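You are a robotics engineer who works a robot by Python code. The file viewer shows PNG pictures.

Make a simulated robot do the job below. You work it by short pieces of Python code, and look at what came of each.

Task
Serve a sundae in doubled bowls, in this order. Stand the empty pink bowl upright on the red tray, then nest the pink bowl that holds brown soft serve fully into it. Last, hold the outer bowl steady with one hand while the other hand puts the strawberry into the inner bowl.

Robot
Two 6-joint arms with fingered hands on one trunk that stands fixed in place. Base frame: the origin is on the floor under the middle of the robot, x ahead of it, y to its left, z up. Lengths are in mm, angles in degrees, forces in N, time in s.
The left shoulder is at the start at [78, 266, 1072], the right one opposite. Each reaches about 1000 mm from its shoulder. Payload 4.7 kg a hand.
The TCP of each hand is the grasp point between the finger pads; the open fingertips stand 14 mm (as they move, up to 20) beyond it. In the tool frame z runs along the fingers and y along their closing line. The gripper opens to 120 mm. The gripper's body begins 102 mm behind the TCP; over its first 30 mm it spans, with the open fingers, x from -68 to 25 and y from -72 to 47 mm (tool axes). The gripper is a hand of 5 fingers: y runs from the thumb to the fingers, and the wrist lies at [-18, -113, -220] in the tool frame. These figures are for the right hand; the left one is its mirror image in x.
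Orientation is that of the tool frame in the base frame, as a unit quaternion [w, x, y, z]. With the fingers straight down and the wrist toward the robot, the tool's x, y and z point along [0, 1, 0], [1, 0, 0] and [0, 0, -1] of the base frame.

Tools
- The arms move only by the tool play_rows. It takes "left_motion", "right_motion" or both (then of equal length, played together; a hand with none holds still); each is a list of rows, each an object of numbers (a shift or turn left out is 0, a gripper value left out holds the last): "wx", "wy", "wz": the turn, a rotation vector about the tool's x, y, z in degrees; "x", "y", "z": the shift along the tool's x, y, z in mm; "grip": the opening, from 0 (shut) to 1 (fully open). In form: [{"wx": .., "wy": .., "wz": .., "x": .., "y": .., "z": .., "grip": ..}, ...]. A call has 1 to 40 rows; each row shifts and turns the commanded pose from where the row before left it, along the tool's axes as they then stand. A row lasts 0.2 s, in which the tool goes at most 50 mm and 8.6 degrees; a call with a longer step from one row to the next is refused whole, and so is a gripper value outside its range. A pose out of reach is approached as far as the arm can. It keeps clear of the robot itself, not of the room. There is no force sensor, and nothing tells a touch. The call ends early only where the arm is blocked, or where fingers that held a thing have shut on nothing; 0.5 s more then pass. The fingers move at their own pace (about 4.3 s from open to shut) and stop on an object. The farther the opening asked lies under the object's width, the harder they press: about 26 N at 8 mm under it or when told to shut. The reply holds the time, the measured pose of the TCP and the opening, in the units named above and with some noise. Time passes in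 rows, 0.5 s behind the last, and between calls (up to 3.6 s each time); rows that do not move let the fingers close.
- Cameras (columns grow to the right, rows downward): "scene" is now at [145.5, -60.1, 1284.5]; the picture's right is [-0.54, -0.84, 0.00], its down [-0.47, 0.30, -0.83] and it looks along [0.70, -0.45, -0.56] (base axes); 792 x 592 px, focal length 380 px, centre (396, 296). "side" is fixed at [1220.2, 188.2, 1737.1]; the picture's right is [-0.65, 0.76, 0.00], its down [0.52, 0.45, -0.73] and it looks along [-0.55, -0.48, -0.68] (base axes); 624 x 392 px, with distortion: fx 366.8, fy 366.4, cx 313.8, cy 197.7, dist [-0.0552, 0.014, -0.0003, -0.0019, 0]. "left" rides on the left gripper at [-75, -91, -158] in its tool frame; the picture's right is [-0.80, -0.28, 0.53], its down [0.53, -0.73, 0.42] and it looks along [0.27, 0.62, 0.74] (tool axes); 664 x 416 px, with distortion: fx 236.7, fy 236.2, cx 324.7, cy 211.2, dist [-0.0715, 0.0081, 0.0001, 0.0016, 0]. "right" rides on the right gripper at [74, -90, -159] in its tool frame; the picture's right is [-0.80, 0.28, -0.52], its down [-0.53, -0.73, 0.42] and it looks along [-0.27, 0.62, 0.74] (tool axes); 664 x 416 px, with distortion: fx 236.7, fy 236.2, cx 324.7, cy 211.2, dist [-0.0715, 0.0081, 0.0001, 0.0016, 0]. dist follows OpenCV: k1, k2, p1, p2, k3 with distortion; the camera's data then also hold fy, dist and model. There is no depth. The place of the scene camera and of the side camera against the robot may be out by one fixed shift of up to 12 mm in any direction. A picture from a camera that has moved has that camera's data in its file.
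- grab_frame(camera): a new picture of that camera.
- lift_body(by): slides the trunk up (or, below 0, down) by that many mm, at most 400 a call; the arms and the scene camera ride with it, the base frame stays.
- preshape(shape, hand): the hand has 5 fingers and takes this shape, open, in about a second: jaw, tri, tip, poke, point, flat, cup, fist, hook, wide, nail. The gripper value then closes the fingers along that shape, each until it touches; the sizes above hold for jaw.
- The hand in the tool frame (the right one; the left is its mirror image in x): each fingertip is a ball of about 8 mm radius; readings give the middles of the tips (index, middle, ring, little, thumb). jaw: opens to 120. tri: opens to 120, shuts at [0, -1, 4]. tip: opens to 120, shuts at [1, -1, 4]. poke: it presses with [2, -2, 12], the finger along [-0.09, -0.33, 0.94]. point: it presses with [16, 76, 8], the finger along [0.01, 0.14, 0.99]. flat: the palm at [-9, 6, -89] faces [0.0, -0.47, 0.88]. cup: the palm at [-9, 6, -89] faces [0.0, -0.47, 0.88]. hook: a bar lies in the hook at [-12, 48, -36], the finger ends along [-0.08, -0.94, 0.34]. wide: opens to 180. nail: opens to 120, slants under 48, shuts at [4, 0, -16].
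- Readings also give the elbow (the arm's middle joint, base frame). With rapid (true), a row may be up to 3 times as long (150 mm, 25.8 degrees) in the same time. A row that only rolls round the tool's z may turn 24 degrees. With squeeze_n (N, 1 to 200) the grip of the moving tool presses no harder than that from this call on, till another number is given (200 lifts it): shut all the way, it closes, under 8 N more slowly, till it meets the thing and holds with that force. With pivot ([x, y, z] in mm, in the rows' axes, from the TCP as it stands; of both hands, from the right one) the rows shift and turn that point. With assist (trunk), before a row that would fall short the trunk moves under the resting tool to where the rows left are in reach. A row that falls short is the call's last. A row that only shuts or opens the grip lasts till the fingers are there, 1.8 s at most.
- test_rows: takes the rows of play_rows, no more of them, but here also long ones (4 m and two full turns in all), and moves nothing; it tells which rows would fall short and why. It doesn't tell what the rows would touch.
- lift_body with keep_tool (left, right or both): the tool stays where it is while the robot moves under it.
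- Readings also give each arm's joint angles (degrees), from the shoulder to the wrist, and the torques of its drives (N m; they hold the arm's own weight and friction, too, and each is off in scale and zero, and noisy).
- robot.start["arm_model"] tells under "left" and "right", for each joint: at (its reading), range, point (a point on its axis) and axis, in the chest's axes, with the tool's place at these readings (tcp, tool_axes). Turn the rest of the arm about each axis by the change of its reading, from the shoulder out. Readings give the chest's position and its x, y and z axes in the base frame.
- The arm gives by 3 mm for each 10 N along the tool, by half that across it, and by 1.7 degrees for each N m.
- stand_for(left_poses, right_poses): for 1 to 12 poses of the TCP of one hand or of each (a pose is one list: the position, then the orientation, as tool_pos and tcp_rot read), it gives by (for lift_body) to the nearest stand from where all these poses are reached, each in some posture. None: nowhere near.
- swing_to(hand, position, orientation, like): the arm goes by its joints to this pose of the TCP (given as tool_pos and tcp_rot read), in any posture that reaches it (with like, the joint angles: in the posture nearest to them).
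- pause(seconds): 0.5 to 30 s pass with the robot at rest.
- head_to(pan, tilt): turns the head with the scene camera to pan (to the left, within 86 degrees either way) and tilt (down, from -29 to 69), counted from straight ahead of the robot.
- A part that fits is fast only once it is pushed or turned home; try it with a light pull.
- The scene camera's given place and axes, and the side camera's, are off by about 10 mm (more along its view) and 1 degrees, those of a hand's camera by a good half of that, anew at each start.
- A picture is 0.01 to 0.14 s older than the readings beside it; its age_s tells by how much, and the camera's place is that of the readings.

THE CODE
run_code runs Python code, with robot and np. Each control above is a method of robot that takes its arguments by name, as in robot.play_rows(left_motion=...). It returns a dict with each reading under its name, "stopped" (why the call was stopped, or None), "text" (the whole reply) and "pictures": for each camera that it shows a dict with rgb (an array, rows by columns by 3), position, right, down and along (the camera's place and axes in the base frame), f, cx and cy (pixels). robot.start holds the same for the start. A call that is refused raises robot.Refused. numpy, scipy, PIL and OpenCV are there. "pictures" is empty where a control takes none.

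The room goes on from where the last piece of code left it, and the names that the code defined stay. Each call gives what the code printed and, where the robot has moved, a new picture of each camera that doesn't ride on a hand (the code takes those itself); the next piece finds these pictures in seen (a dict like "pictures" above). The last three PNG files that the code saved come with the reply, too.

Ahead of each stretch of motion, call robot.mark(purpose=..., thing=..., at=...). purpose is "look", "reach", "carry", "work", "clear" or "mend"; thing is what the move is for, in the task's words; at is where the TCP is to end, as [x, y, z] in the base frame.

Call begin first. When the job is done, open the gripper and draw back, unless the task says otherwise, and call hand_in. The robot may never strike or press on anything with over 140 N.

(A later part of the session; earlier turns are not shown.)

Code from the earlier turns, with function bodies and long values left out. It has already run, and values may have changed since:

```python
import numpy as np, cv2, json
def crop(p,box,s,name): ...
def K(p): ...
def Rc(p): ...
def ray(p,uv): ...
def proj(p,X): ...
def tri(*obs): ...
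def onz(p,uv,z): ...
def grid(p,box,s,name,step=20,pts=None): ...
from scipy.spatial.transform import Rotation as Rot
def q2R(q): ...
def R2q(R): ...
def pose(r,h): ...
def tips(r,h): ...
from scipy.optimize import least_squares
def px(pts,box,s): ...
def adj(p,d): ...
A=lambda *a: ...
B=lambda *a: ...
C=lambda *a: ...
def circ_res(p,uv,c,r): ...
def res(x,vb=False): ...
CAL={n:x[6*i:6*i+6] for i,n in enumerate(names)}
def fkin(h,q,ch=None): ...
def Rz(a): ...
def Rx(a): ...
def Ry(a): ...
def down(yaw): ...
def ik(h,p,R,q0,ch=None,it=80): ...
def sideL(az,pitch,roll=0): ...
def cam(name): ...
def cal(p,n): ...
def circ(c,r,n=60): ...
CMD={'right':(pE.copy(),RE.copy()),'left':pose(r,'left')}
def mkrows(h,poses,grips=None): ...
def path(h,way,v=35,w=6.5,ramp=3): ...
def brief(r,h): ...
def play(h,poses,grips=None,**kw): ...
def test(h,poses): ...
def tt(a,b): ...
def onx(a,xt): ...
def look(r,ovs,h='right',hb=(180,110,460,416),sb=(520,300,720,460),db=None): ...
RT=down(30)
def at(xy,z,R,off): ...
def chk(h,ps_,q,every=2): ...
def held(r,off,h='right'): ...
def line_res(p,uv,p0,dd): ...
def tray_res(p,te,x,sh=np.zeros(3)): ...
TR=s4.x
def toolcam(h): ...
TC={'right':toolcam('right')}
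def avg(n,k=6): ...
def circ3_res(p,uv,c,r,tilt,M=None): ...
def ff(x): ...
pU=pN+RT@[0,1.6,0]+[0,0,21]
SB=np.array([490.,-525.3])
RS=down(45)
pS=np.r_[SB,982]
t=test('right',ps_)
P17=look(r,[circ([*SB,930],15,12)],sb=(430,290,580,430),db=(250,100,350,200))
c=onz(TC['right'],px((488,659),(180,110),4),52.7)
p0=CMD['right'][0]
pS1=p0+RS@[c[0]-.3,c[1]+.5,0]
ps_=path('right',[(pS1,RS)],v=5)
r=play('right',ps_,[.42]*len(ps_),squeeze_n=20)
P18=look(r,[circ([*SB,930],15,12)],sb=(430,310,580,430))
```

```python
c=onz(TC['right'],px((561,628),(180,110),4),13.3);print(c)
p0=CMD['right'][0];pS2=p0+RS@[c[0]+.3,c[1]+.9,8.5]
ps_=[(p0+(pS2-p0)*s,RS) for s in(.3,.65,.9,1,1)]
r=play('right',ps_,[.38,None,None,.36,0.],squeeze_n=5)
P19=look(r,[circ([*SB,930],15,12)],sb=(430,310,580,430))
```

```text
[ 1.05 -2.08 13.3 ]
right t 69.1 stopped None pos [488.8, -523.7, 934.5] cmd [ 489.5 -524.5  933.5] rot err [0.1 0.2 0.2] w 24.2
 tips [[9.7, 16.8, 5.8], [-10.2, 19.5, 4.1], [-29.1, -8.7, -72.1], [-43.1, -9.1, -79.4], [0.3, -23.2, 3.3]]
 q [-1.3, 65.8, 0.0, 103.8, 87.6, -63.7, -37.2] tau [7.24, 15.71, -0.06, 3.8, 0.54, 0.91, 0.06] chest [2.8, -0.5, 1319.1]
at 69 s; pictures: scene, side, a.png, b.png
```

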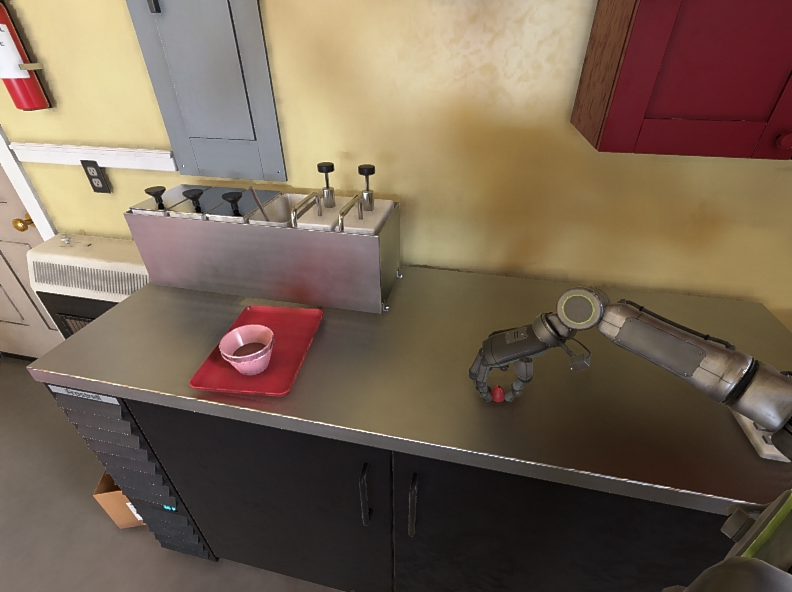

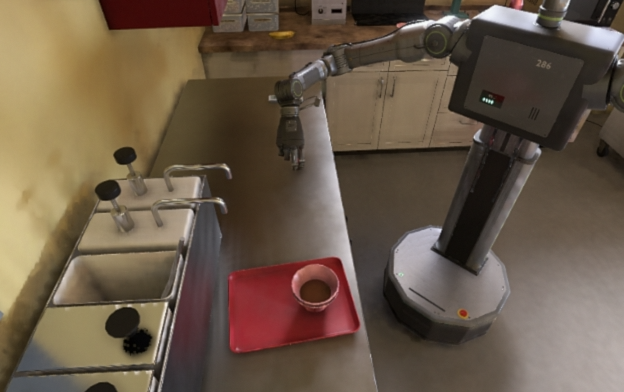

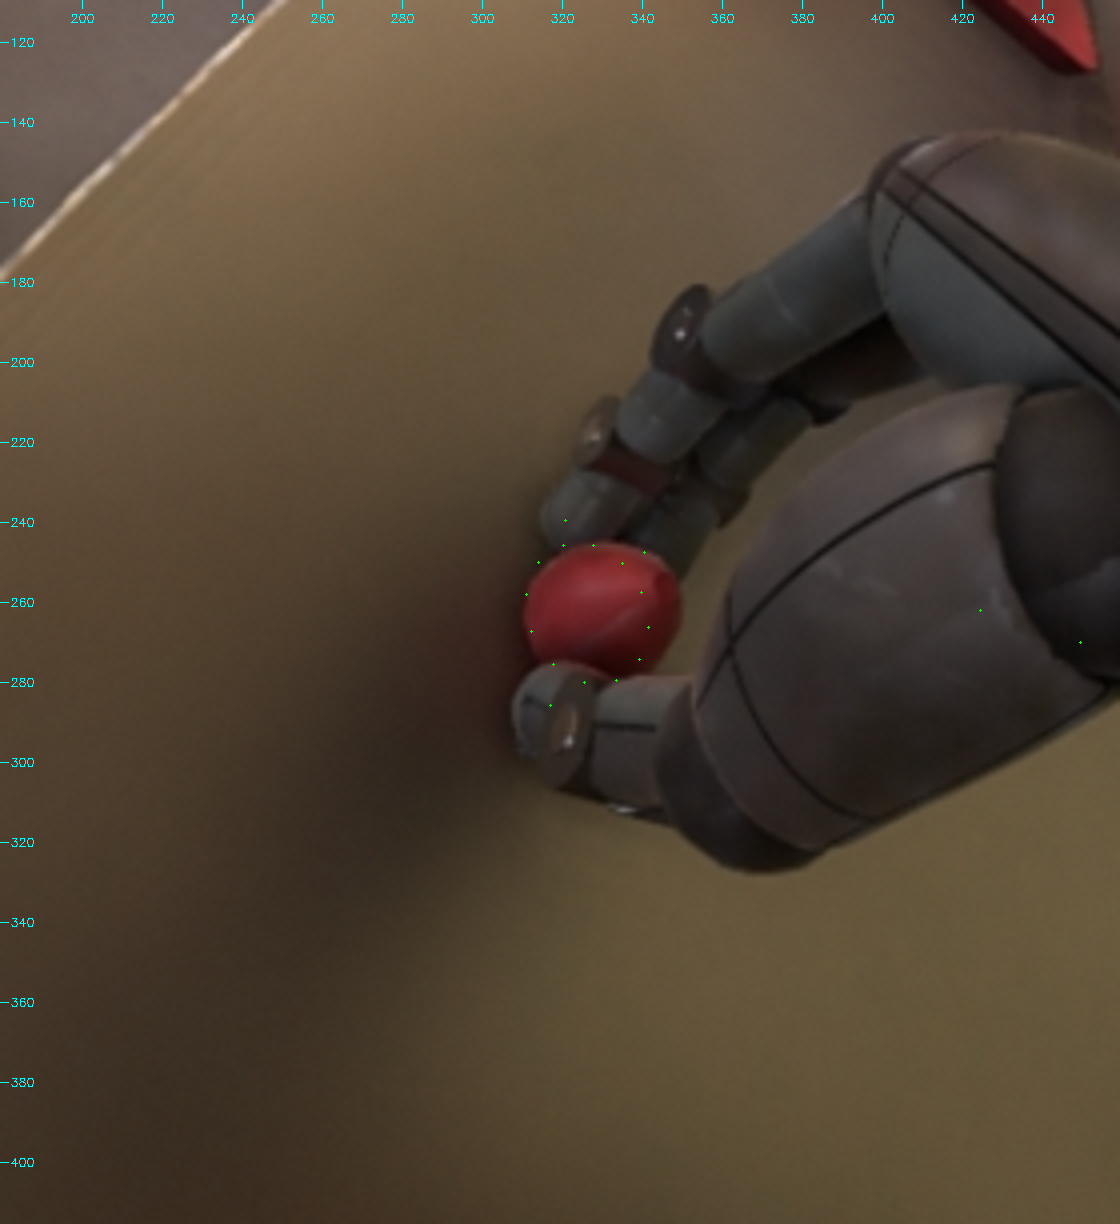

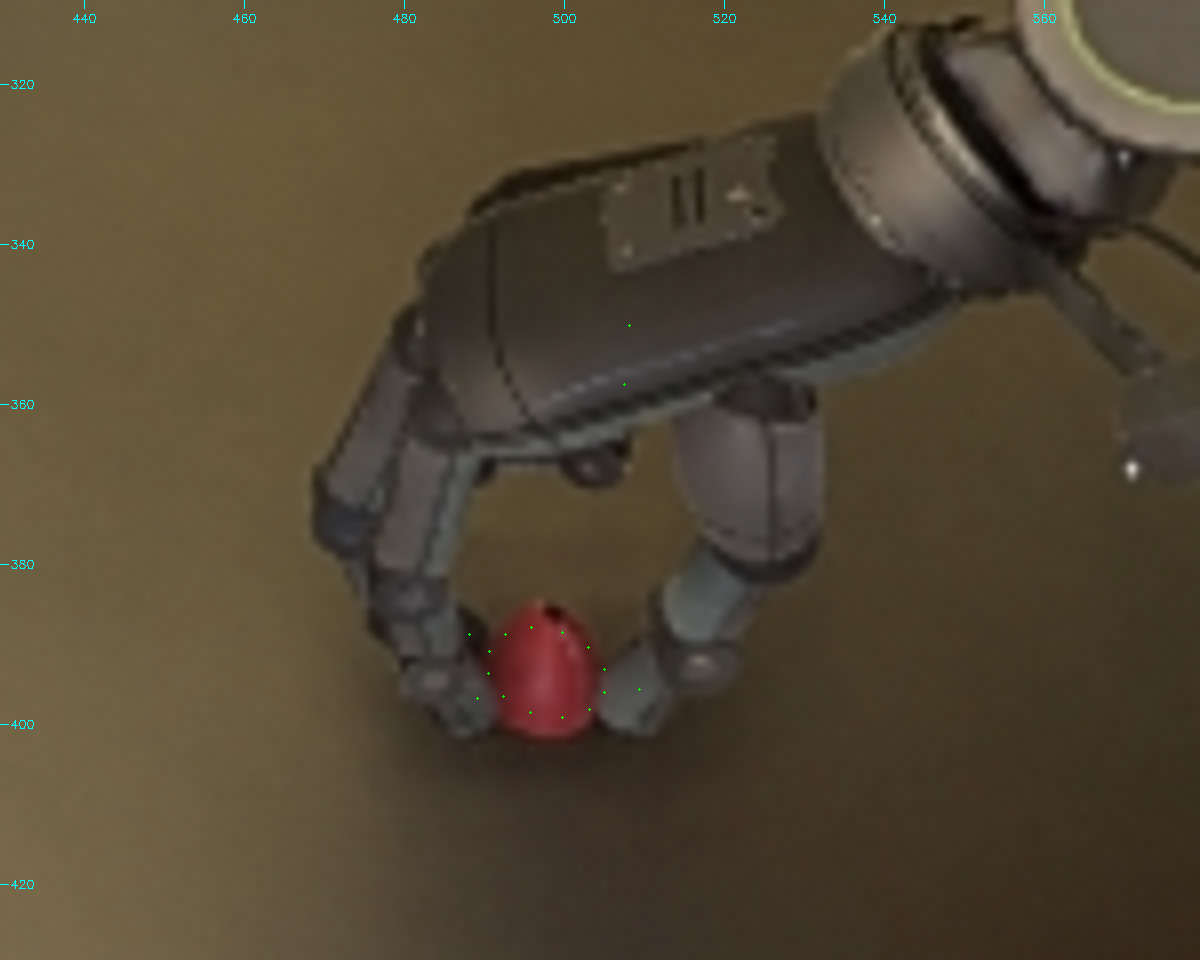

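```python
def joint(P,p,R,uv,box,xt):
    c=cal(P['scene'],'scene');o=R.T@(c['position']-p);v=R.T@ray(c,px(uv,box,8)+[1,-1.3]);return (o+v*(xt-o[0])/v[0]).round(0)
p17=np.array([489.4,-524.6,982.2]);p18=np.array([491.8,-524.7,943.2]);p19=np.array([489.2,-524,934.5])
for nm,uv,xt in [('itip',(288,693),10),('iDIP',(325,668),19),('iPIP',(382,590),20),('iMCP',(470,420),12),('mDIP',(266,598),-1),('mPIP',(283,497),0),('mMCP',(450,335),-10),('ttip',(866,745),0),('tIP',(870,692),11),('tMCP',(848,562),0),('tCMC',(815,392),10),('rDIP',(597,500),-21)]:print(120,nm,joint(P17,p17,RS,uv,(430,290),xt))
for nm,uv,xt in [('iDIP',(370,632),19),('iPIP',(360,553),20),('mPIP',(307,475),0),('mDIP',(345,565),-1),('tIP',(738,633),11),('tMCP',(783,505),0),('rDIP',(575,437),-21)]:print(51,nm,joint(P18,p18,RS,uv,(430,310),xt))
for nm,uv,xt in [('iDIP',(433,680),19),('iPIP',(406,600),20),('mPIP',(347,528),0),('tIP',(700,662),11),('tMCP',(765,540),0)]:print(24,nm,joint(P19,p19,RS,uv,(430,310),xt))
pl=avg('left',3);grid(pl,(0,0,664,416),2,'a.png')
Pn={n:avg(n,4) for n in('scene','side')}
grid(Pn['scene'],(210,315,290,385),14,'b.png',step=10);grid(Pn['side'],(280,250,350,320),14,'c.png',step=10)
```

```text
120 itip [10. 68.  2.]
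120 iDIP [ 19.  60. -17.]
120 iPIP [ 20.  50. -46.]
120 iMCP [ 12.  35. -94.]
120 mDIP [ -1.  76. -18.]
120 mPIP [  0.  75. -53.]
120 mMCP [ -10.   41. -101.]
120 ttip [  0. -70.  -0.]
120 tIP [ 11. -65. -28.]
120 tMCP [  0. -55. -57.]
120 tCMC [  10.  -37. -114.]
120 rDIP [-21.  -0. -47.]
51 iDIP [ 19.  43. -14.]
51 iPIP [ 20.  49. -42.]
51 mPIP [  0.  63. -46.]
51 mDIP [ -1.  51. -16.]
51 tIP [ 11. -44. -26.]
51 tMCP [  0. -49. -59.]
51 rDIP [-21.  -1. -52.]
24 iDIP [ 19.  28. -12.]
24 iPIP [ 20.  37. -39.]
24 mPIP [  0.  53. -41.]
24 tIP [ 11. -35. -25.]
24 tMCP [  0. -45. -58.]
at 69 s; pictures: a.png, b.png, c.png
```

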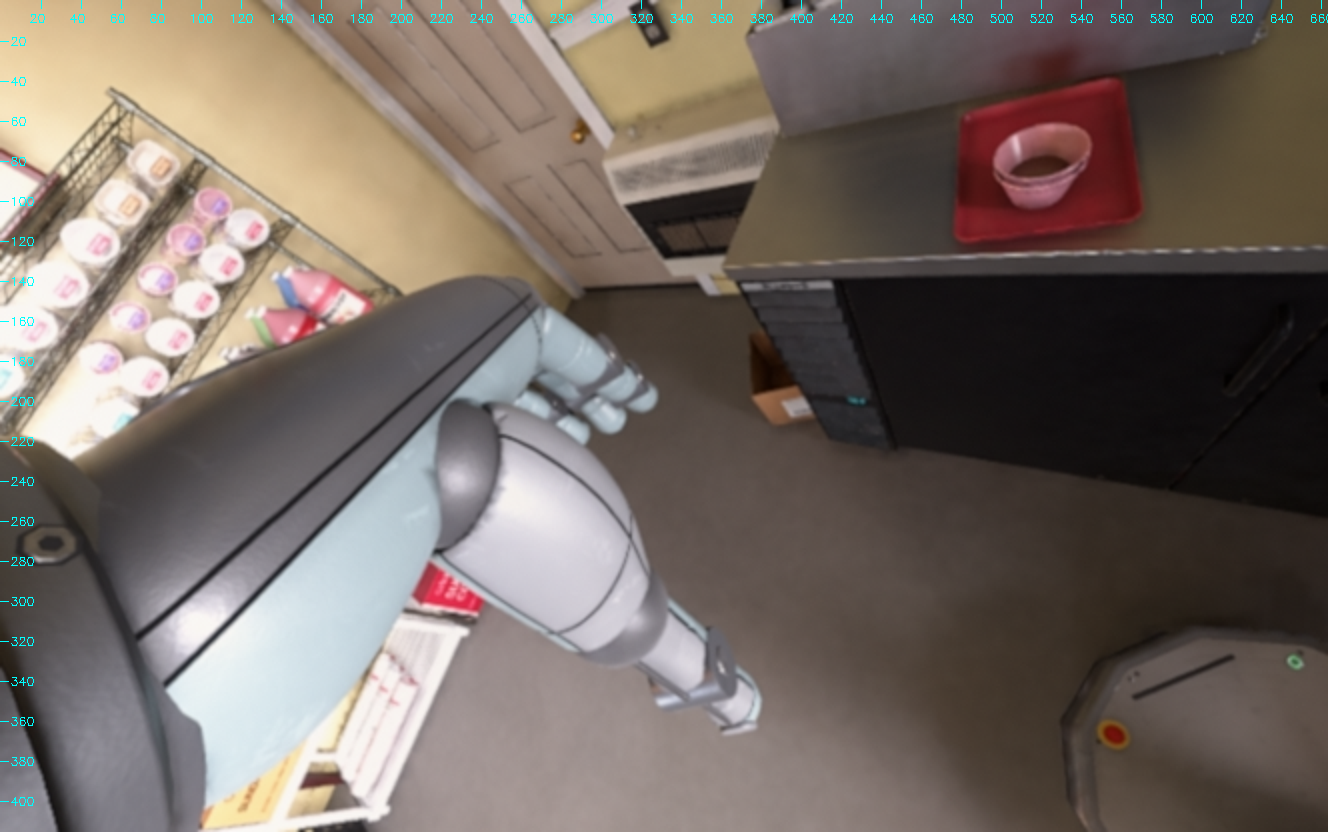

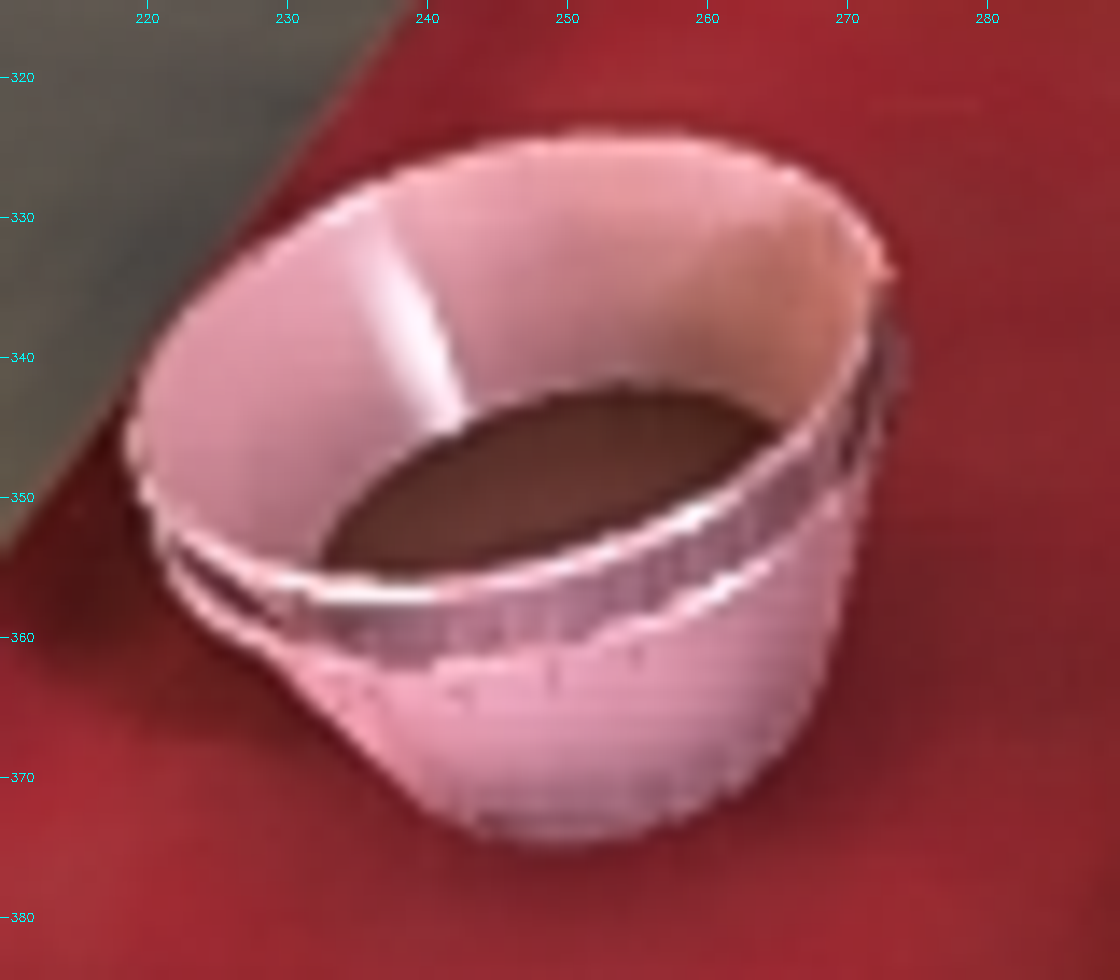

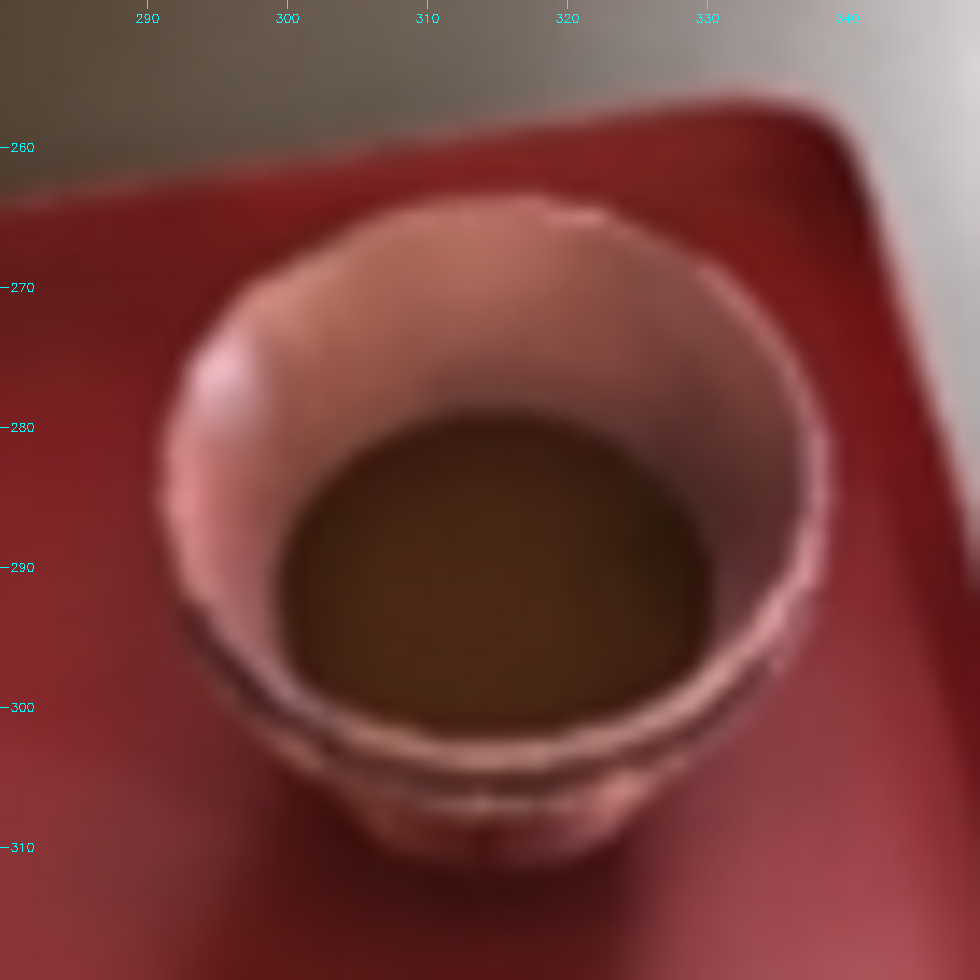

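```python
BW=np.array([855.5,-126.])
def skel(w):
    a=np.clip((w-51)/69,0,1);L=lambda u,v:np.array(u)*(1-a)+np.array(v)*a
    ch=dict(index=([L([10,34,4.3],[10,68,4.6]),L([10,43,-13],[10,60.5,-15]),L([11,49,-41],[11,51.5,-44]),[12,35,-94]],[8,8.5,9.5,11]),
     middle=([L([-10.5,34,5],[-10,68,4.5]),L([-10,51,-15],[-10,75,-17]),L([-10,63,-45],[-10,74,-52]),[-10,41,-100]],[8,8.5,9.5,11]),
     thumb=([L([0,-34.5,3],[0,-68.6,3]),L([0,-44,-25],[0,-64,-26]),L([0,-49,-58],[0,-54,-57]),[4,-42,-90],[5,-37,-112]],[8.5,10,13,19,14]),
     ring=([[-29,-9,-63],[-30,0,-46],[-32,32,-47],[-33,36,-97]],[8,8.5,9.5,11]),
     little=([[-43,-11,-68],[-46,-3,-55],[-53,20,-60],[-56,22,-103],[-50,-25,-150]],[8,8,9,12,15]))
    out={}
    for k,(P,Rr) in ch.items():
        P=np.array(P,float)*[-1,1,1];t=np.linspace(0,len(P)-1,6*(len(P)-1)+1)
        out[k]=(np.c_[[np.interp(t,range(len(P)),P[:,j]) for j in range(3)]].T,np.interp(t,range(len(P)),Rr))
    return out
zz=np.linspace(0,58.3,60);prof=np.c_[np.interp(zz,[0,52,58.3],[33,51,55.5]),zz+923]
def clear(p,R,w,c=BW):
    o={}
    u=np.array([np.cos(TR[3]),np.sin(TR[3])]);v=np.array([-u[1],u[0]])
    for k,(P,rr) in skel(w).items():
        X=p+P@R.T;q=np.c_[np.linalg.norm(X[:,:2]-c,axis=1),X[:,2]]
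        do=np.linalg.norm(q[:,None]-prof[None],axis=2).min(1)-rr;di=np.linalg.norm(q[:,None]-(prof[42:]+[0,15])[None],axis=2).min(1)-rr
        e=np.maximum(abs((X[:,:2]-TR[:2])@u)-TR[4],abs((X[:,:2]-TR[:2])@v)-TR[5])
        dt=np.minimum(X[:,2]-923,np.hypot(e+2,X[:,2]-937))-rr
        o[k]=(round(do.min(),1),int(do.argmin()),round(di.min(),1),round(dt.min(),1))
    return ' '.join(f'{k}:{a}@{b}/{c_}/{d}' for k,(a,b,c_,d) in o.items())
def lpose(az,th,z,s0,c=BW):
    d=np.array([np.cos(np.radians(az)),np.sin(np.radians(az))]);return np.r_[c-s0*d,z],sideL(az,th)
for th,z,s0 in [(30,953,12),(27,955,10),(33,951,13),(30,955,15)]:
    print(th,z,s0,clear(*lpose(-80,th,z,s0),90));print('   open',clear(*lpose(-80,th,z,s0),120))
CH=np.array(r['chest position'])
q0=np.array(r['left_joint angles'])
pP,RP=lpose(-80,30,990,95)
q1,e,m=ik('left',pP,RP,[50,-5,0,45,35,-35,30]);print(q1,e,m,ik('left',*lpose(-80,30,953,12),q1))
pa=fkin('left',q0)[0]
for s in np.linspace(0,1,13):
    P,Q,pts,_=fkin('left',q0+(q1-q0)*s);dv=np.linalg.norm(np.cross(P-pa,pP-pa))/np.linalg.norm(pP-pa);print(P.round(0),round(dv),Q[:,2].round(2),pts[3].round(0),round(P[0]*.71-P[1]*.705-583))
```

```text
30 953 12 index:-2.1@9/4.0/28.4 middle:6.4@0/27.4/10.8 thumb:2.6@0/12.1/20.0 ring:14.6@6/26.8/16.3 little:33.2@6/44.5/5.1
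   open index:1.0@10/7.5/28.4 middle:20.0@0/34.0/11.1 thumb:10.4@9/16.6/20.0 ring:14.6@6/26.8/16.3 little:33.2@6/44.5/5.1
27 955 10 index:-3.0@9/3.1/30.9 middle:5.3@0/25.8/12.8 thumb:1.6@1/11.2/22.1 ring:12.8@6/26.4/15.3 little:31.1@6/44.0/3.0
   open index:0.5@9/7.3/30.8 middle:19.0@0/32.5/13.0 thumb:9.8@9/16.6/22.1 ring:12.8@6/26.4/15.3 little:31.1@6/44.0/3.0
33 951 13 index:-1.8@10/4.5/26.0 middle:7.5@0/28.6/8.9 thumb:3.5@1/12.5/17.9 ring:15.4@6/26.7/17.3 little:34.1@6/44.3/7.2
   open index:1.0@10/6.9/25.9 middle:20.9@0/35.2/9.2 thumb:10.3@9/15.8/17.9 ring:15.4@6/26.7/17.3 little:34.1@6/44.3/7.2
30 955 15 index:-1.8@9/4.3/30.4 middle:6.5@0/26.3/12.8 thumb:2.5@0/12.2/22.0 ring:16.8@6/27.0/18.3 little:35.4@6/45.2/7.1
   open index:2.0@9/8.1/30.4 middle:20.0@0/33.2/13.1 thumb:11.4@8/17.9/22.0 ring:16.8@6/27.0/18.3 little:35.4@6/45.2/7.1
[ 41.8   -1.53   0.    67.82  35.35 -48.09  37.11] 0.0001914951634623205 21.466997302715313 (array([ 47.43,  -7.58,   0.  ,  51.13,  33.96, -35.9 ,  33.38]), 0.009080987658502293, 15.418019308016708)
[ 440.  406. 1404.] 0 [ 0.  0. -1.] [  31.  566. 1623.] -556
[ 487.  428. 1410.] 52 [ 0.12 -0.11 -0.99] [  59.  619. 1563.] -539
[ 535.  451. 1407.] 102 [ 0.23 -0.23 -0.95] [  92.  657. 1496.] -522
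[ 583.  471. 1393.] 150 [ 0.31 -0.33 -0.89] [ 130.  679. 1424.] -501
[ 632.  484. 1368.] 195 [ 0.37 -0.43 -0.82] [ 172.  683. 1351.] -476
[ 682.  486. 1330.] 233 [ 0.42 -0.51 -0.75] [ 215.  671. 1280.] -442
[ 731.  473. 1283.] 261 [ 0.44 -0.58 -0.69] [ 257.  641. 1213.] -397
[ 777.  441. 1228.] 274 [ 0.44 -0.64 -0.63] [ 297.  596. 1153.] -342
[ 817.  387. 1169.] 269 [ 0.42 -0.69 -0.59] [ 331.  537. 1103.] -275
[ 847.  310. 1112.] 240 [ 0.38 -0.74 -0.55] [ 358.  466. 1063.] -200
[ 864.  212. 1060.] 187 [ 0.33 -0.78 -0.53] [ 376.  387. 1035.] -119
[ 862.   96. 1018.] 106 [ 0.25 -0.82 -0.51] [ 384.  303. 1020.] -39
[839. -32. 990.] 0 [ 0.15 -0.85 -0.5 ] [ 380.  217. 1018.] 36
at 69 s; pictures: none, as the robot has not moved
```

```python
def dists(p,R,w,c=BW):
    o={};u=np.array([np.cos(TR[3]),np.sin(TR[3])]);v=np.array([-u[1],u[0]])
    for k,(P,rr) in SK[w].items():
        X=p+P@R.T;q=np.c_[np.linalg.norm(X[:,:2]-c,axis=1),X[:,2]]
        do=np.linalg.norm(q[:,None]-prof[None],axis=2).min(1)-rr;di=np.linalg.norm(q[:,None]-(prof[42:]+[0,15])[None],axis=2).min(1)-rr
        e=np.maximum(abs((X[:,:2]-TR[:2])@u)-TR[4],abs((X[:,:2]-TR[:2])@v)-TR[5])
        o[k]=(do,di,np.minimum(X[:,2]-923,np.hypot(e+2,X[:,2]-937))-rr,X)
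    return o
SK={w:skel(w) for w in range(60,121,4)}
def lp2(az,th,z,s0,yo,roll,c=BW):
    d=np.array([np.cos(np.radians(az)),np.sin(np.radians(az)),0]);y=np.array([-d[1],d[0],0])
    return np.r_[c,z]-s0*d+yo*y,Rot.from_rotvec(d*np.radians(roll)).as_matrix()@sideL(az,th)
import itertools
out=[]
for th,z,s0,yo,roll in itertools.product((28,32,36),(950,953,956),(12,16,20,24),(0,3,6),(-5,0,5)):
    p,R=lp2(-80,th,z,s0,yo,roll);D=dists(p,R,120)
    oc=min(v[0].min() for v in D.values());tc=min(v[2].min() for v in D.values())
    if oc<5 or tc<7:continue
    info={}
    for w in range(116,59,-4):
        D=dists(p,R,w)
        for k in('index','middle','thumb'):
            if k not in info and D[k][0].min()<0:
                i=D[k][0].argmin();X=D[k][3][i,:2]-BW;info[k]=(w,int(i),round(float(D[k][1].min()),1),round(float(np.degrees(np.arcsin(-X@[np.cos(np.radians(-80)),np.sin(np.radians(-80))]/np.linalg.norm(X))))))
    out.append((s0,-round(oc,1),th,z,yo,roll,round(tc,1),info))
for s in(12,16,20,24):
    for o in sorted([o for o in out if o[0]==s],key=lambda o:o[1])[:6]:print(*o)
```

```text
12 -5.2 32 953 6 0 7.4 {'thumb': (96, 1, 8.2, 15), 'index': (76, 0, 6.1, 3), 'middle': (60, 0, 24.7, 17)}
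16 -6.7 36 950 6 0 8.3 {'thumb': (92, 0, 9.7, 16), 'index': (72, 0, 7.5, 7)}
16 -6.5 32 956 6 0 8.5 {'thumb': (96, 0, 8.8, 15), 'index': (80, 0, 6.8, 7), 'middle': (60, 0, 22.8, 21)}
16 -6.0 36 953 6 0 11.3 {'thumb': (92, 0, 8.2, 16), 'index': (76, 0, 6.7, 7)}
16 -5.9 32 956 3 -5 8.2 {'thumb': (92, 1, 6.3, 19), 'index': (80, 0, 7.7, 8), 'middle': (68, 0, 26.7, 21)}
16 -5.0 36 956 6 0 14.0 {'thumb': (96, 1, 7.7, 19), 'index': (80, 8, 6.2, 27), 'middle': (60, 0, 22.1, 22)}
20 -8.9 36 950 6 0 7.7 {'thumb': (88, 0, 11.3, 21), 'index': (72, 0, 9.1, 12)}
20 -8.7 32 956 6 0 7.2 {'thumb': (92, 0, 9.7, 20), 'index': (76, 0, 7.1, 12)}
20 -8.2 36 953 6 0 10.0 {'thumb': (88, 0, 9.8, 21), 'index': (76, 0, 8.2, 11)}
20 -7.6 36 956 6 0 12.5 {'thumb': (92, 0, 8.6, 20), 'index': (76, 0, 6.7, 11)}
20 -7.2 36 956 3 -5 8.4 {'thumb': (88, 0, 6.2, 19), 'index': (80, 0, 8.4, 12), 'middle': (64, 0, 26.1, 28)}
20 -6.7 32 956 0 -5 8.1 {'index': (84, 0, 7.8, 12), 'thumb': (84, 0, 8.2, 19), 'middle': (68, 0, 26.5, 27)}
24 -10.4 36 953 6 0 8.5 {'thumb': (88, 0, 11.7, 25), 'index': (72, 0, 9.1, 16)}
24 -9.8 36 956 6 0 10.9 {'thumb': (88, 0, 9.8, 25), 'index': (76, 0, 8.0, 16)}
24 -9.3 36 956 3 -5 8.4 {'thumb': (88, 0, 8.1, 23), 'index': (76, 0, 9.4, 16)}
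24 -8.6 36 950 3 0 7.4 {'thumb': (80, 0, 14.0, 25), 'index': (76, 0, 9.2, 16)}
24 -8.2 32 956 3 0 7.1 {'thumb': (84, 0, 11.7, 24), 'index': (80, 0, 7.2, 16), 'middle': (60, 0, 23.6, 31)}
24 -8.2 32 956 6 5 7.1 {'thumb': (88, 0, 14.5, 25), 'index': (80, 0, 5.8, 16)}
at 69 s; pictures: none, as the robot has not moved
```

```python
pG,RG=lp2(-80,32,956,17,3,-5)
pP,_=lp2(-80,32,1035,150,3,-5)
q1,e,m=ik('left',pP,RG,[45,0,0,65,35,-45,35]);print(pG,pP,q1,e,m)
robot.mark(purpose='reach',thing='outer bowl',at=[float(v) for v in pG])
r=robot.preshape(shape='tri',hand='left');brief(r,'left')
try:
    r=robot.swing_to(hand='left',position=[float(v) for v in pP],orientation=R2q(RG),like=[float(v) for v in q1]);CMD['left']=(pP.copy(),RG.copy())
except robot.Refused as ex:print('refused',ex)
brief(r,'left');brief(r,'right')
BV=np.array([855.7,-123.5])
P20=look(r,[circ([*BV,996.5],55.5,24),circ([*BV,923],33,24)],h='left',hb=(220,110,520,416),sb=(110,250,310,420),db=(250,220,470,392))
```

```text
[ 855.5  -108.74  956.  ] [ 832.41   22.24 1035.  ] [ 43.23   4.65   0.    75.33  36.75 -60.89  45.2 ] 0.062058214735472884 27.646852430559544
left t 70.0 stopped None pos [441.2, 404.9, 1402.7] cmd [ 441.6  404.5 1403.4] rot err [0. 0. 0.] w 118.4
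 tips [[-9.6, 68.5, 4.5], [10.0, 68.2, 4.7], [30.1, -9.0, -60.4], [43.5, -11.8, -67.4], [0.4, -68.5, 2.1]]
 q [22.5, 135.6, 0.0, 123.8, 119.0, -54.4, 37.0] tau [6.46, 16.12, -0.31, -7.24, -0.73, 0.87, -0.04] chest [2.7, -0.6, 1319.1]
left t 79.2 stopped None pos [833.1, 22.7, 1034.1] cmd [ 832.4   22.2 1035. ] rot err [ 0.   0.  -0.1] w 118.4
 tips [[-9.6, 68.5, 4.5], [10.0, 68.2, 4.7], [28.6, -8.0, -64.9], [42.5, -9.5, -72.7], [0.4, -68.5, 2.1]]
 q [43.1, 4.9, 0.0, 76.1, 37.0, -61.3, 45.4] tau [27.79, 4.69, -0.01, 9.02, 1.02, 1.17, -0.16] chest [5.5, -1.9, 1321.7]
right t 79.2 stopped None pos [489.2, -524.2, 934.8] cmd [ 489.5 -524.5  933.5] rot err [0.2 0.2 0.2] w 21.8
 tips [[10.6, 16.9, 5.0], [-9.6, 18.7, 5.3], [-29.1, -5.6, -76.0], [-44.2, -7.0, -82.0], [1.0, -22.7, 3.3]]
 q [-1.6, 66.2, 0.0, 104.3, 87.7, -63.3, -36.9] tau [6.07, 15.36, -0.04, 3.27, 0.43, 0.69, -0.02] chest [5.5, -1.9, 1321.7]
at 79 s; pictures: scene, side, a.png, b.png, c.png
```

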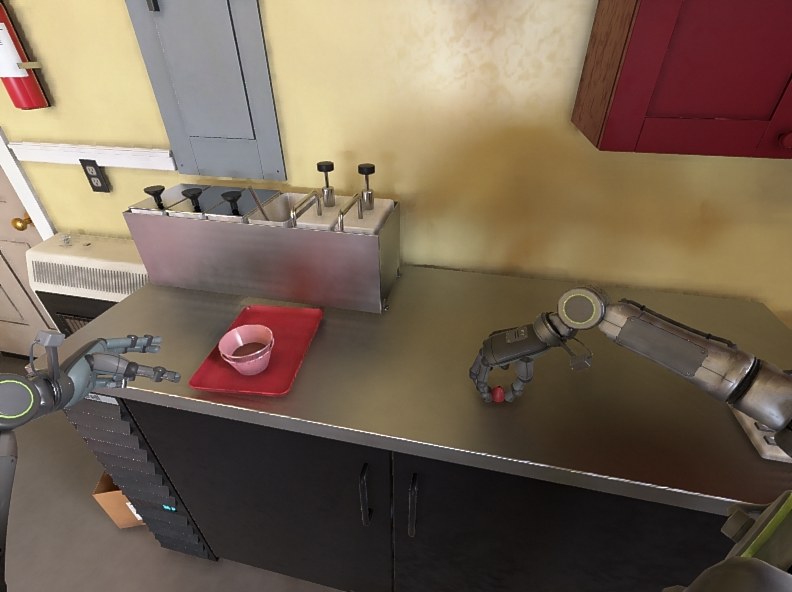

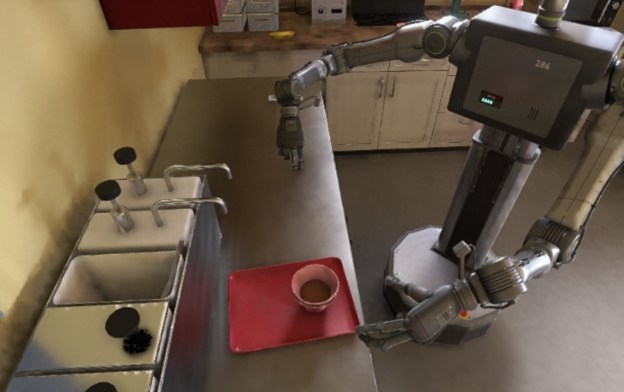

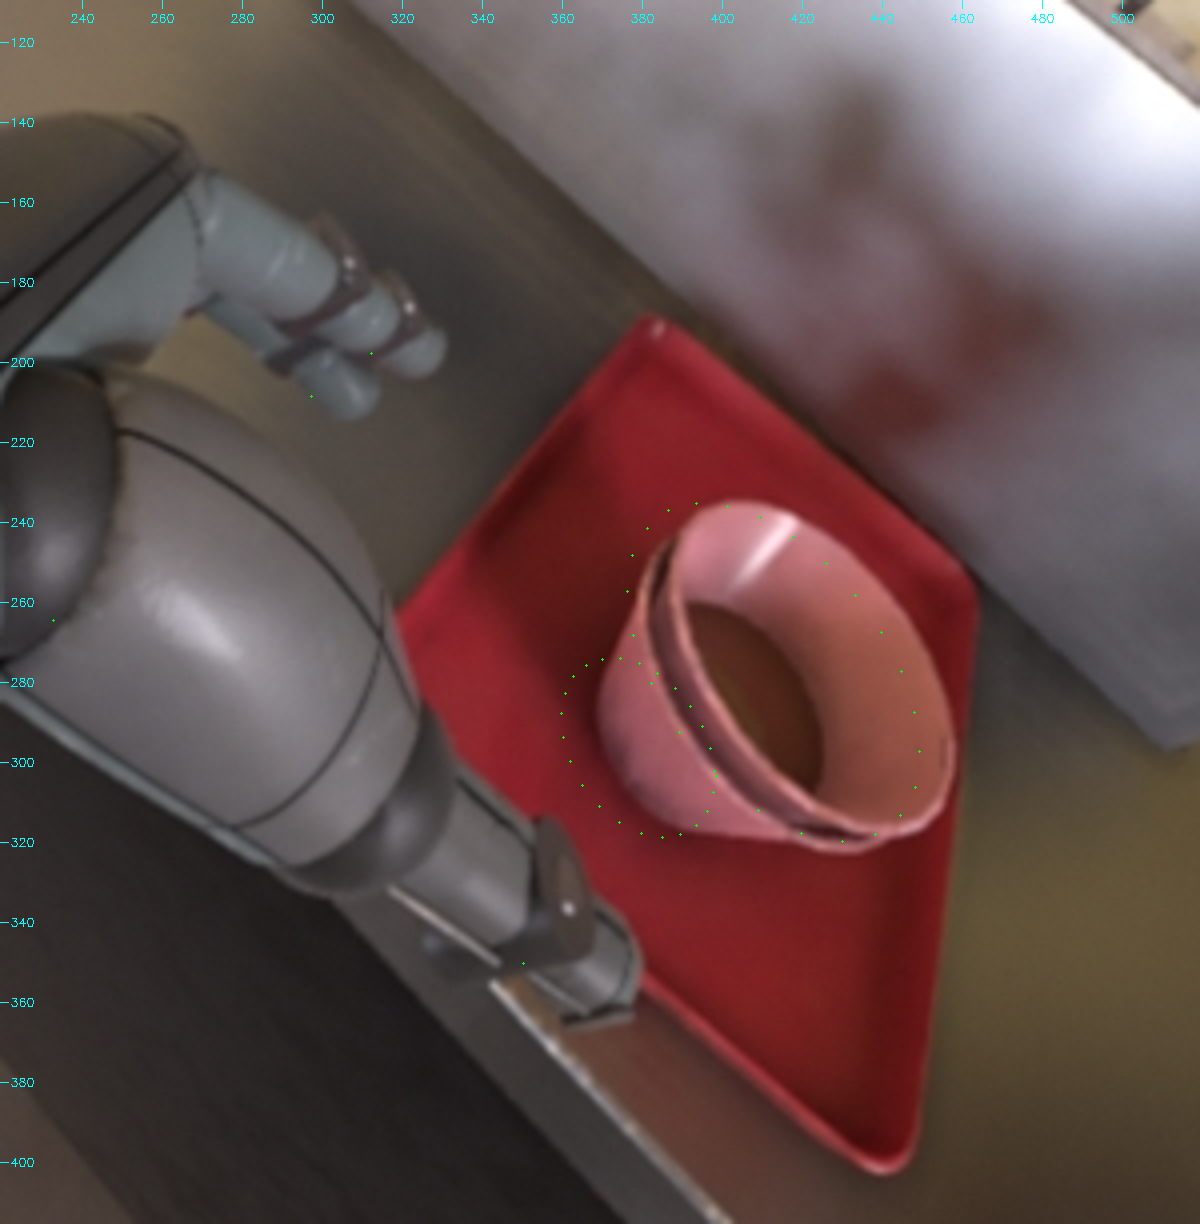

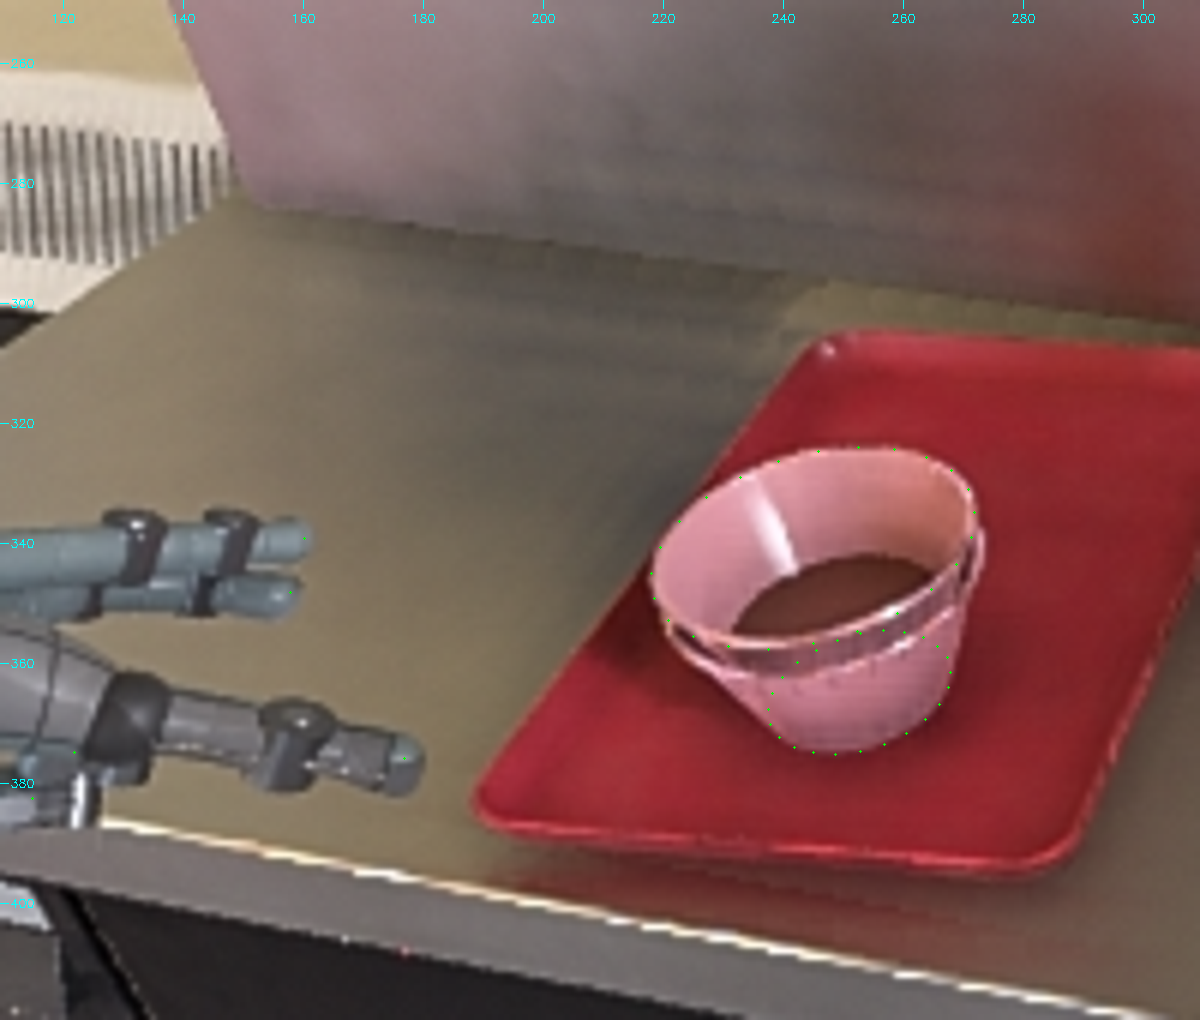

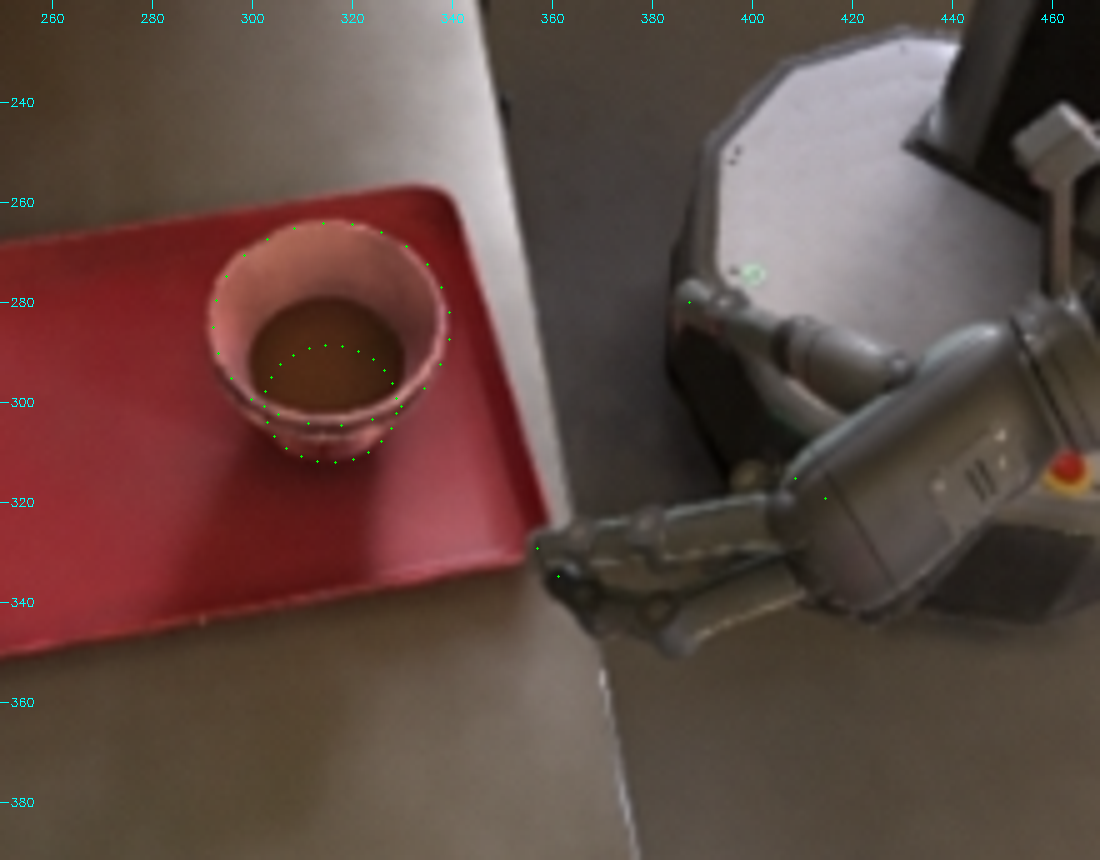

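```python
pl=P20['left'];ps,pd=cal(P20['scene'],'scene'),cal(P20['side'],'side')
pL,RL=pose(r,'left');TL=tips(r,'left')
bx=(220,110)
tl=px([(417,349),(351,391),(598,964)],bx,4);tsn=px([(294,539),(281,595),(403,764)],(110,250),6);tsd=px([(543,548),(560,580),(692,299)],(250,220),5)
rl=px([(672,580),(690,525),(745,499),(800,517),(860,565),(912,630),(945,700),(956,765),(935,818),(875,838),(810,818),(745,760),(695,680)],bx,4)
ol=px([(648,590),(662,690),(720,785),(790,842),(850,853)],bx,4);bl=px([(598,700),(612,760),(650,810),(690,830)],bx,4)
te=dict(left=px([(620,345),(520,463),(420,582)],bx,4),far=px([(720,356),(830,450),(940,540)],bx,4),right=px([(976,650),(947,900),(918,1130)],bx,4),near=px([(660,1010),(760,1085),(850,1158)],bx,4))
def ff(x):
    c=adj(pl,x[:6]);sh=x[6:9]
    return np.r_[((proj(c,TL[[0,1,4]])-tl)/1.2).ravel(),((proj(ps,TL[[0,1,4]]-sh)-tsn)/.8).ravel(),((proj(pd,TL[[0,1,4]]-sh)-tsd)/.8).ravel(),
      circ_res(c,rl,np.r_[BV+[.3,-.8],996.5]+sh,55.5)/.8,circ_res(c,ol,np.r_[BV,981.5]+sh,55.5)/.8,circ_res(c,bl,np.r_[BV,923.3]+sh,33),tray_res(c,te,TR,sh)/.8,x[:3]/8,x[3:6]/.8]
f=least_squares(ff,np.zeros(9));print(f.x,f.fun,np.sqrt(np.diag(np.linalg.inv(f.jac.T@f.jac))))
CAL['left']=f.x[:6];shL=f.x[6:9]
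c=dict(adj(pl,CAL['left']));c['position']=RL.T@(c['position']-pL)
for k in('right','down','along'):c[k]=RL.T@c[k]
TC['left']=c;print(c['position'])
```

```text
[-11.7   -0.75   2.21   0.5    0.05   0.67   0.62  -1.66  -0.75] [ 0.59 -0.3   1.36 -0.12 -1.54  0.44  0.93  0.16  0.76 -0.35 -0.99 -0.74 -0.16  0.26  0.78 -0.85  0.38  0.98  0.02 -0.08  0.95  0.19 -0.98 -1.08
 -0.88 -0.21 -0.57 -0.27  1.21  0.9   0.35 -1.91 -1.63 -0.95 -0.04 -0.85 -0.41 -1.4  -1.32 -0.97  0.7  -0.12 -0.64  0.33 -0.02  0.68  0.31  0.11
  0.46 -3.14 -0.93 -0.24 -1.46 -0.09  0.28  0.63  0.06  0.84] [0.97 1.24 1.12 0.25 0.21 0.24 0.71 0.52 0.8 ]
[ -65.35  -85.19 -162.22]
at 79 s; pictures: none, as the robot has not moved
```

```python
BL=BV+shL[:2]
pG,RG=lp2(-80,32,955.5,17,3,-5,BL);pA,_=lp2(-80,32,961,44,3.5,-5,BL);pB,_=lp2(-80,32,985,95,3.5,-5,BL)
ps_=path('left',[(pB,RG),(pA,RG)],v=16,ramp=4)
for p,R in ps_[3::2]+[ps_[-1],((pA+pG)/2,RG),(pG,RG)]:print(p.round(0),clear(p,R,120,BL))
t=test('left',ps_+[(pG,RG)])
if 'every row' in t['text']:
    r=play('left',ps_)
P21=look(r,[circ([*BL,996],55.5,24),circ([*BL,922.5],33,24)],h='left',hb=(220,110,520,416),sb=(130,270,310,420),db=(250,220,450,372))
```

```text
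[ 837.   -1. 1009.] index:77.5@0/73.9/68.3 middle:82.1@0/81.5/55.5 thumb:81.3@0/77.1/81.5 ring:119.3@6/117.0/66.8 little:134.2@6/133.1/62.0
[842. -25. 989.] index:53.8@0/53.7/45.3 middle:61.6@0/65.1/30.9 thumb:55.6@0/54.4/55.3 ring:92.6@6/92.7/42.6 little:109.0@6/110.1/40.6
[847. -51. 974.] index:34.6@0/39.6/29.5 middle:46.2@0/52.9/12.0 thumb:33.3@0/37.0/33.6 ring:66.4@6/69.6/23.3 little:84.1@6/88.0/16.8
[851. -73. 964.] index:24.2@3/30.8/27.2 middle:36.6@0/44.4/9.0 thumb:20.9@0/27.7/23.7 ring:46.5@6/53.2/13.2 little:65.0@6/71.8/3.1
[852. -81. 961.] index:20.5@5/27.2/29.1 middle:33.0@0/42.6/9.3 thumb:17.9@1/24.4/23.0 ring:39.9@6/46.7/12.9 little:58.6@6/65.2/2.4
[852. -81. 961.] index:20.5@5/27.2/29.1 middle:33.0@0/42.6/9.3 thumb:17.9@1/24.4/23.0 ring:39.9@6/46.7/12.9 little:58.6@6/65.2/2.4
[854. -95. 958.] index:14.0@7/20.5/27.3 middle:27.5@0/40.2/10.5 thumb:12.5@4/19.1/26.4 ring:29.9@6/35.7/15.8 little:48.4@6/54.3/4.6
[ 856. -108.  956.] index:7.7@9/13.8/24.6 middle:23.9@0/39.1/7.7 thumb:6.6@7/12.1/28.4 ring:18.0@6/26.6/18.0 little:36.5@6/44.7/7.0
every row is in reach
left fingertips at the last pose, as now bent (base frame): [[925.0, -104.0, 956.0], [922.0, -95.0, 939.0], [837.0, -40.0, 966.0], [832.0, -26.0, 959.0], [789.0, -121.0, 961.0]]
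left t 82.0 stopped None pos [850.6, -80.8, 962.5] cmd [852.1 -81.2 961. ] rot err [ 0.2  0.  -0.2] w 118.4
 tips [[-9.6, 68.5, 4.5], [10.0, 68.2, 4.7], [28.6, -8.0, -64.9], [42.6, -9.8, -74.2], [0.4, -68.5, 2.1]]
 q [47.0, -4.7, 0.0, 57.0, 31.9, -45.9, 39.6] tau [26.56, 1.31, 0.04, 8.53, 0.41, 0.92, -0.09] chest [5.0, -4.0, 1320.6]
at 82 s; pictures: scene, side, a.png, b.png, c.png
```

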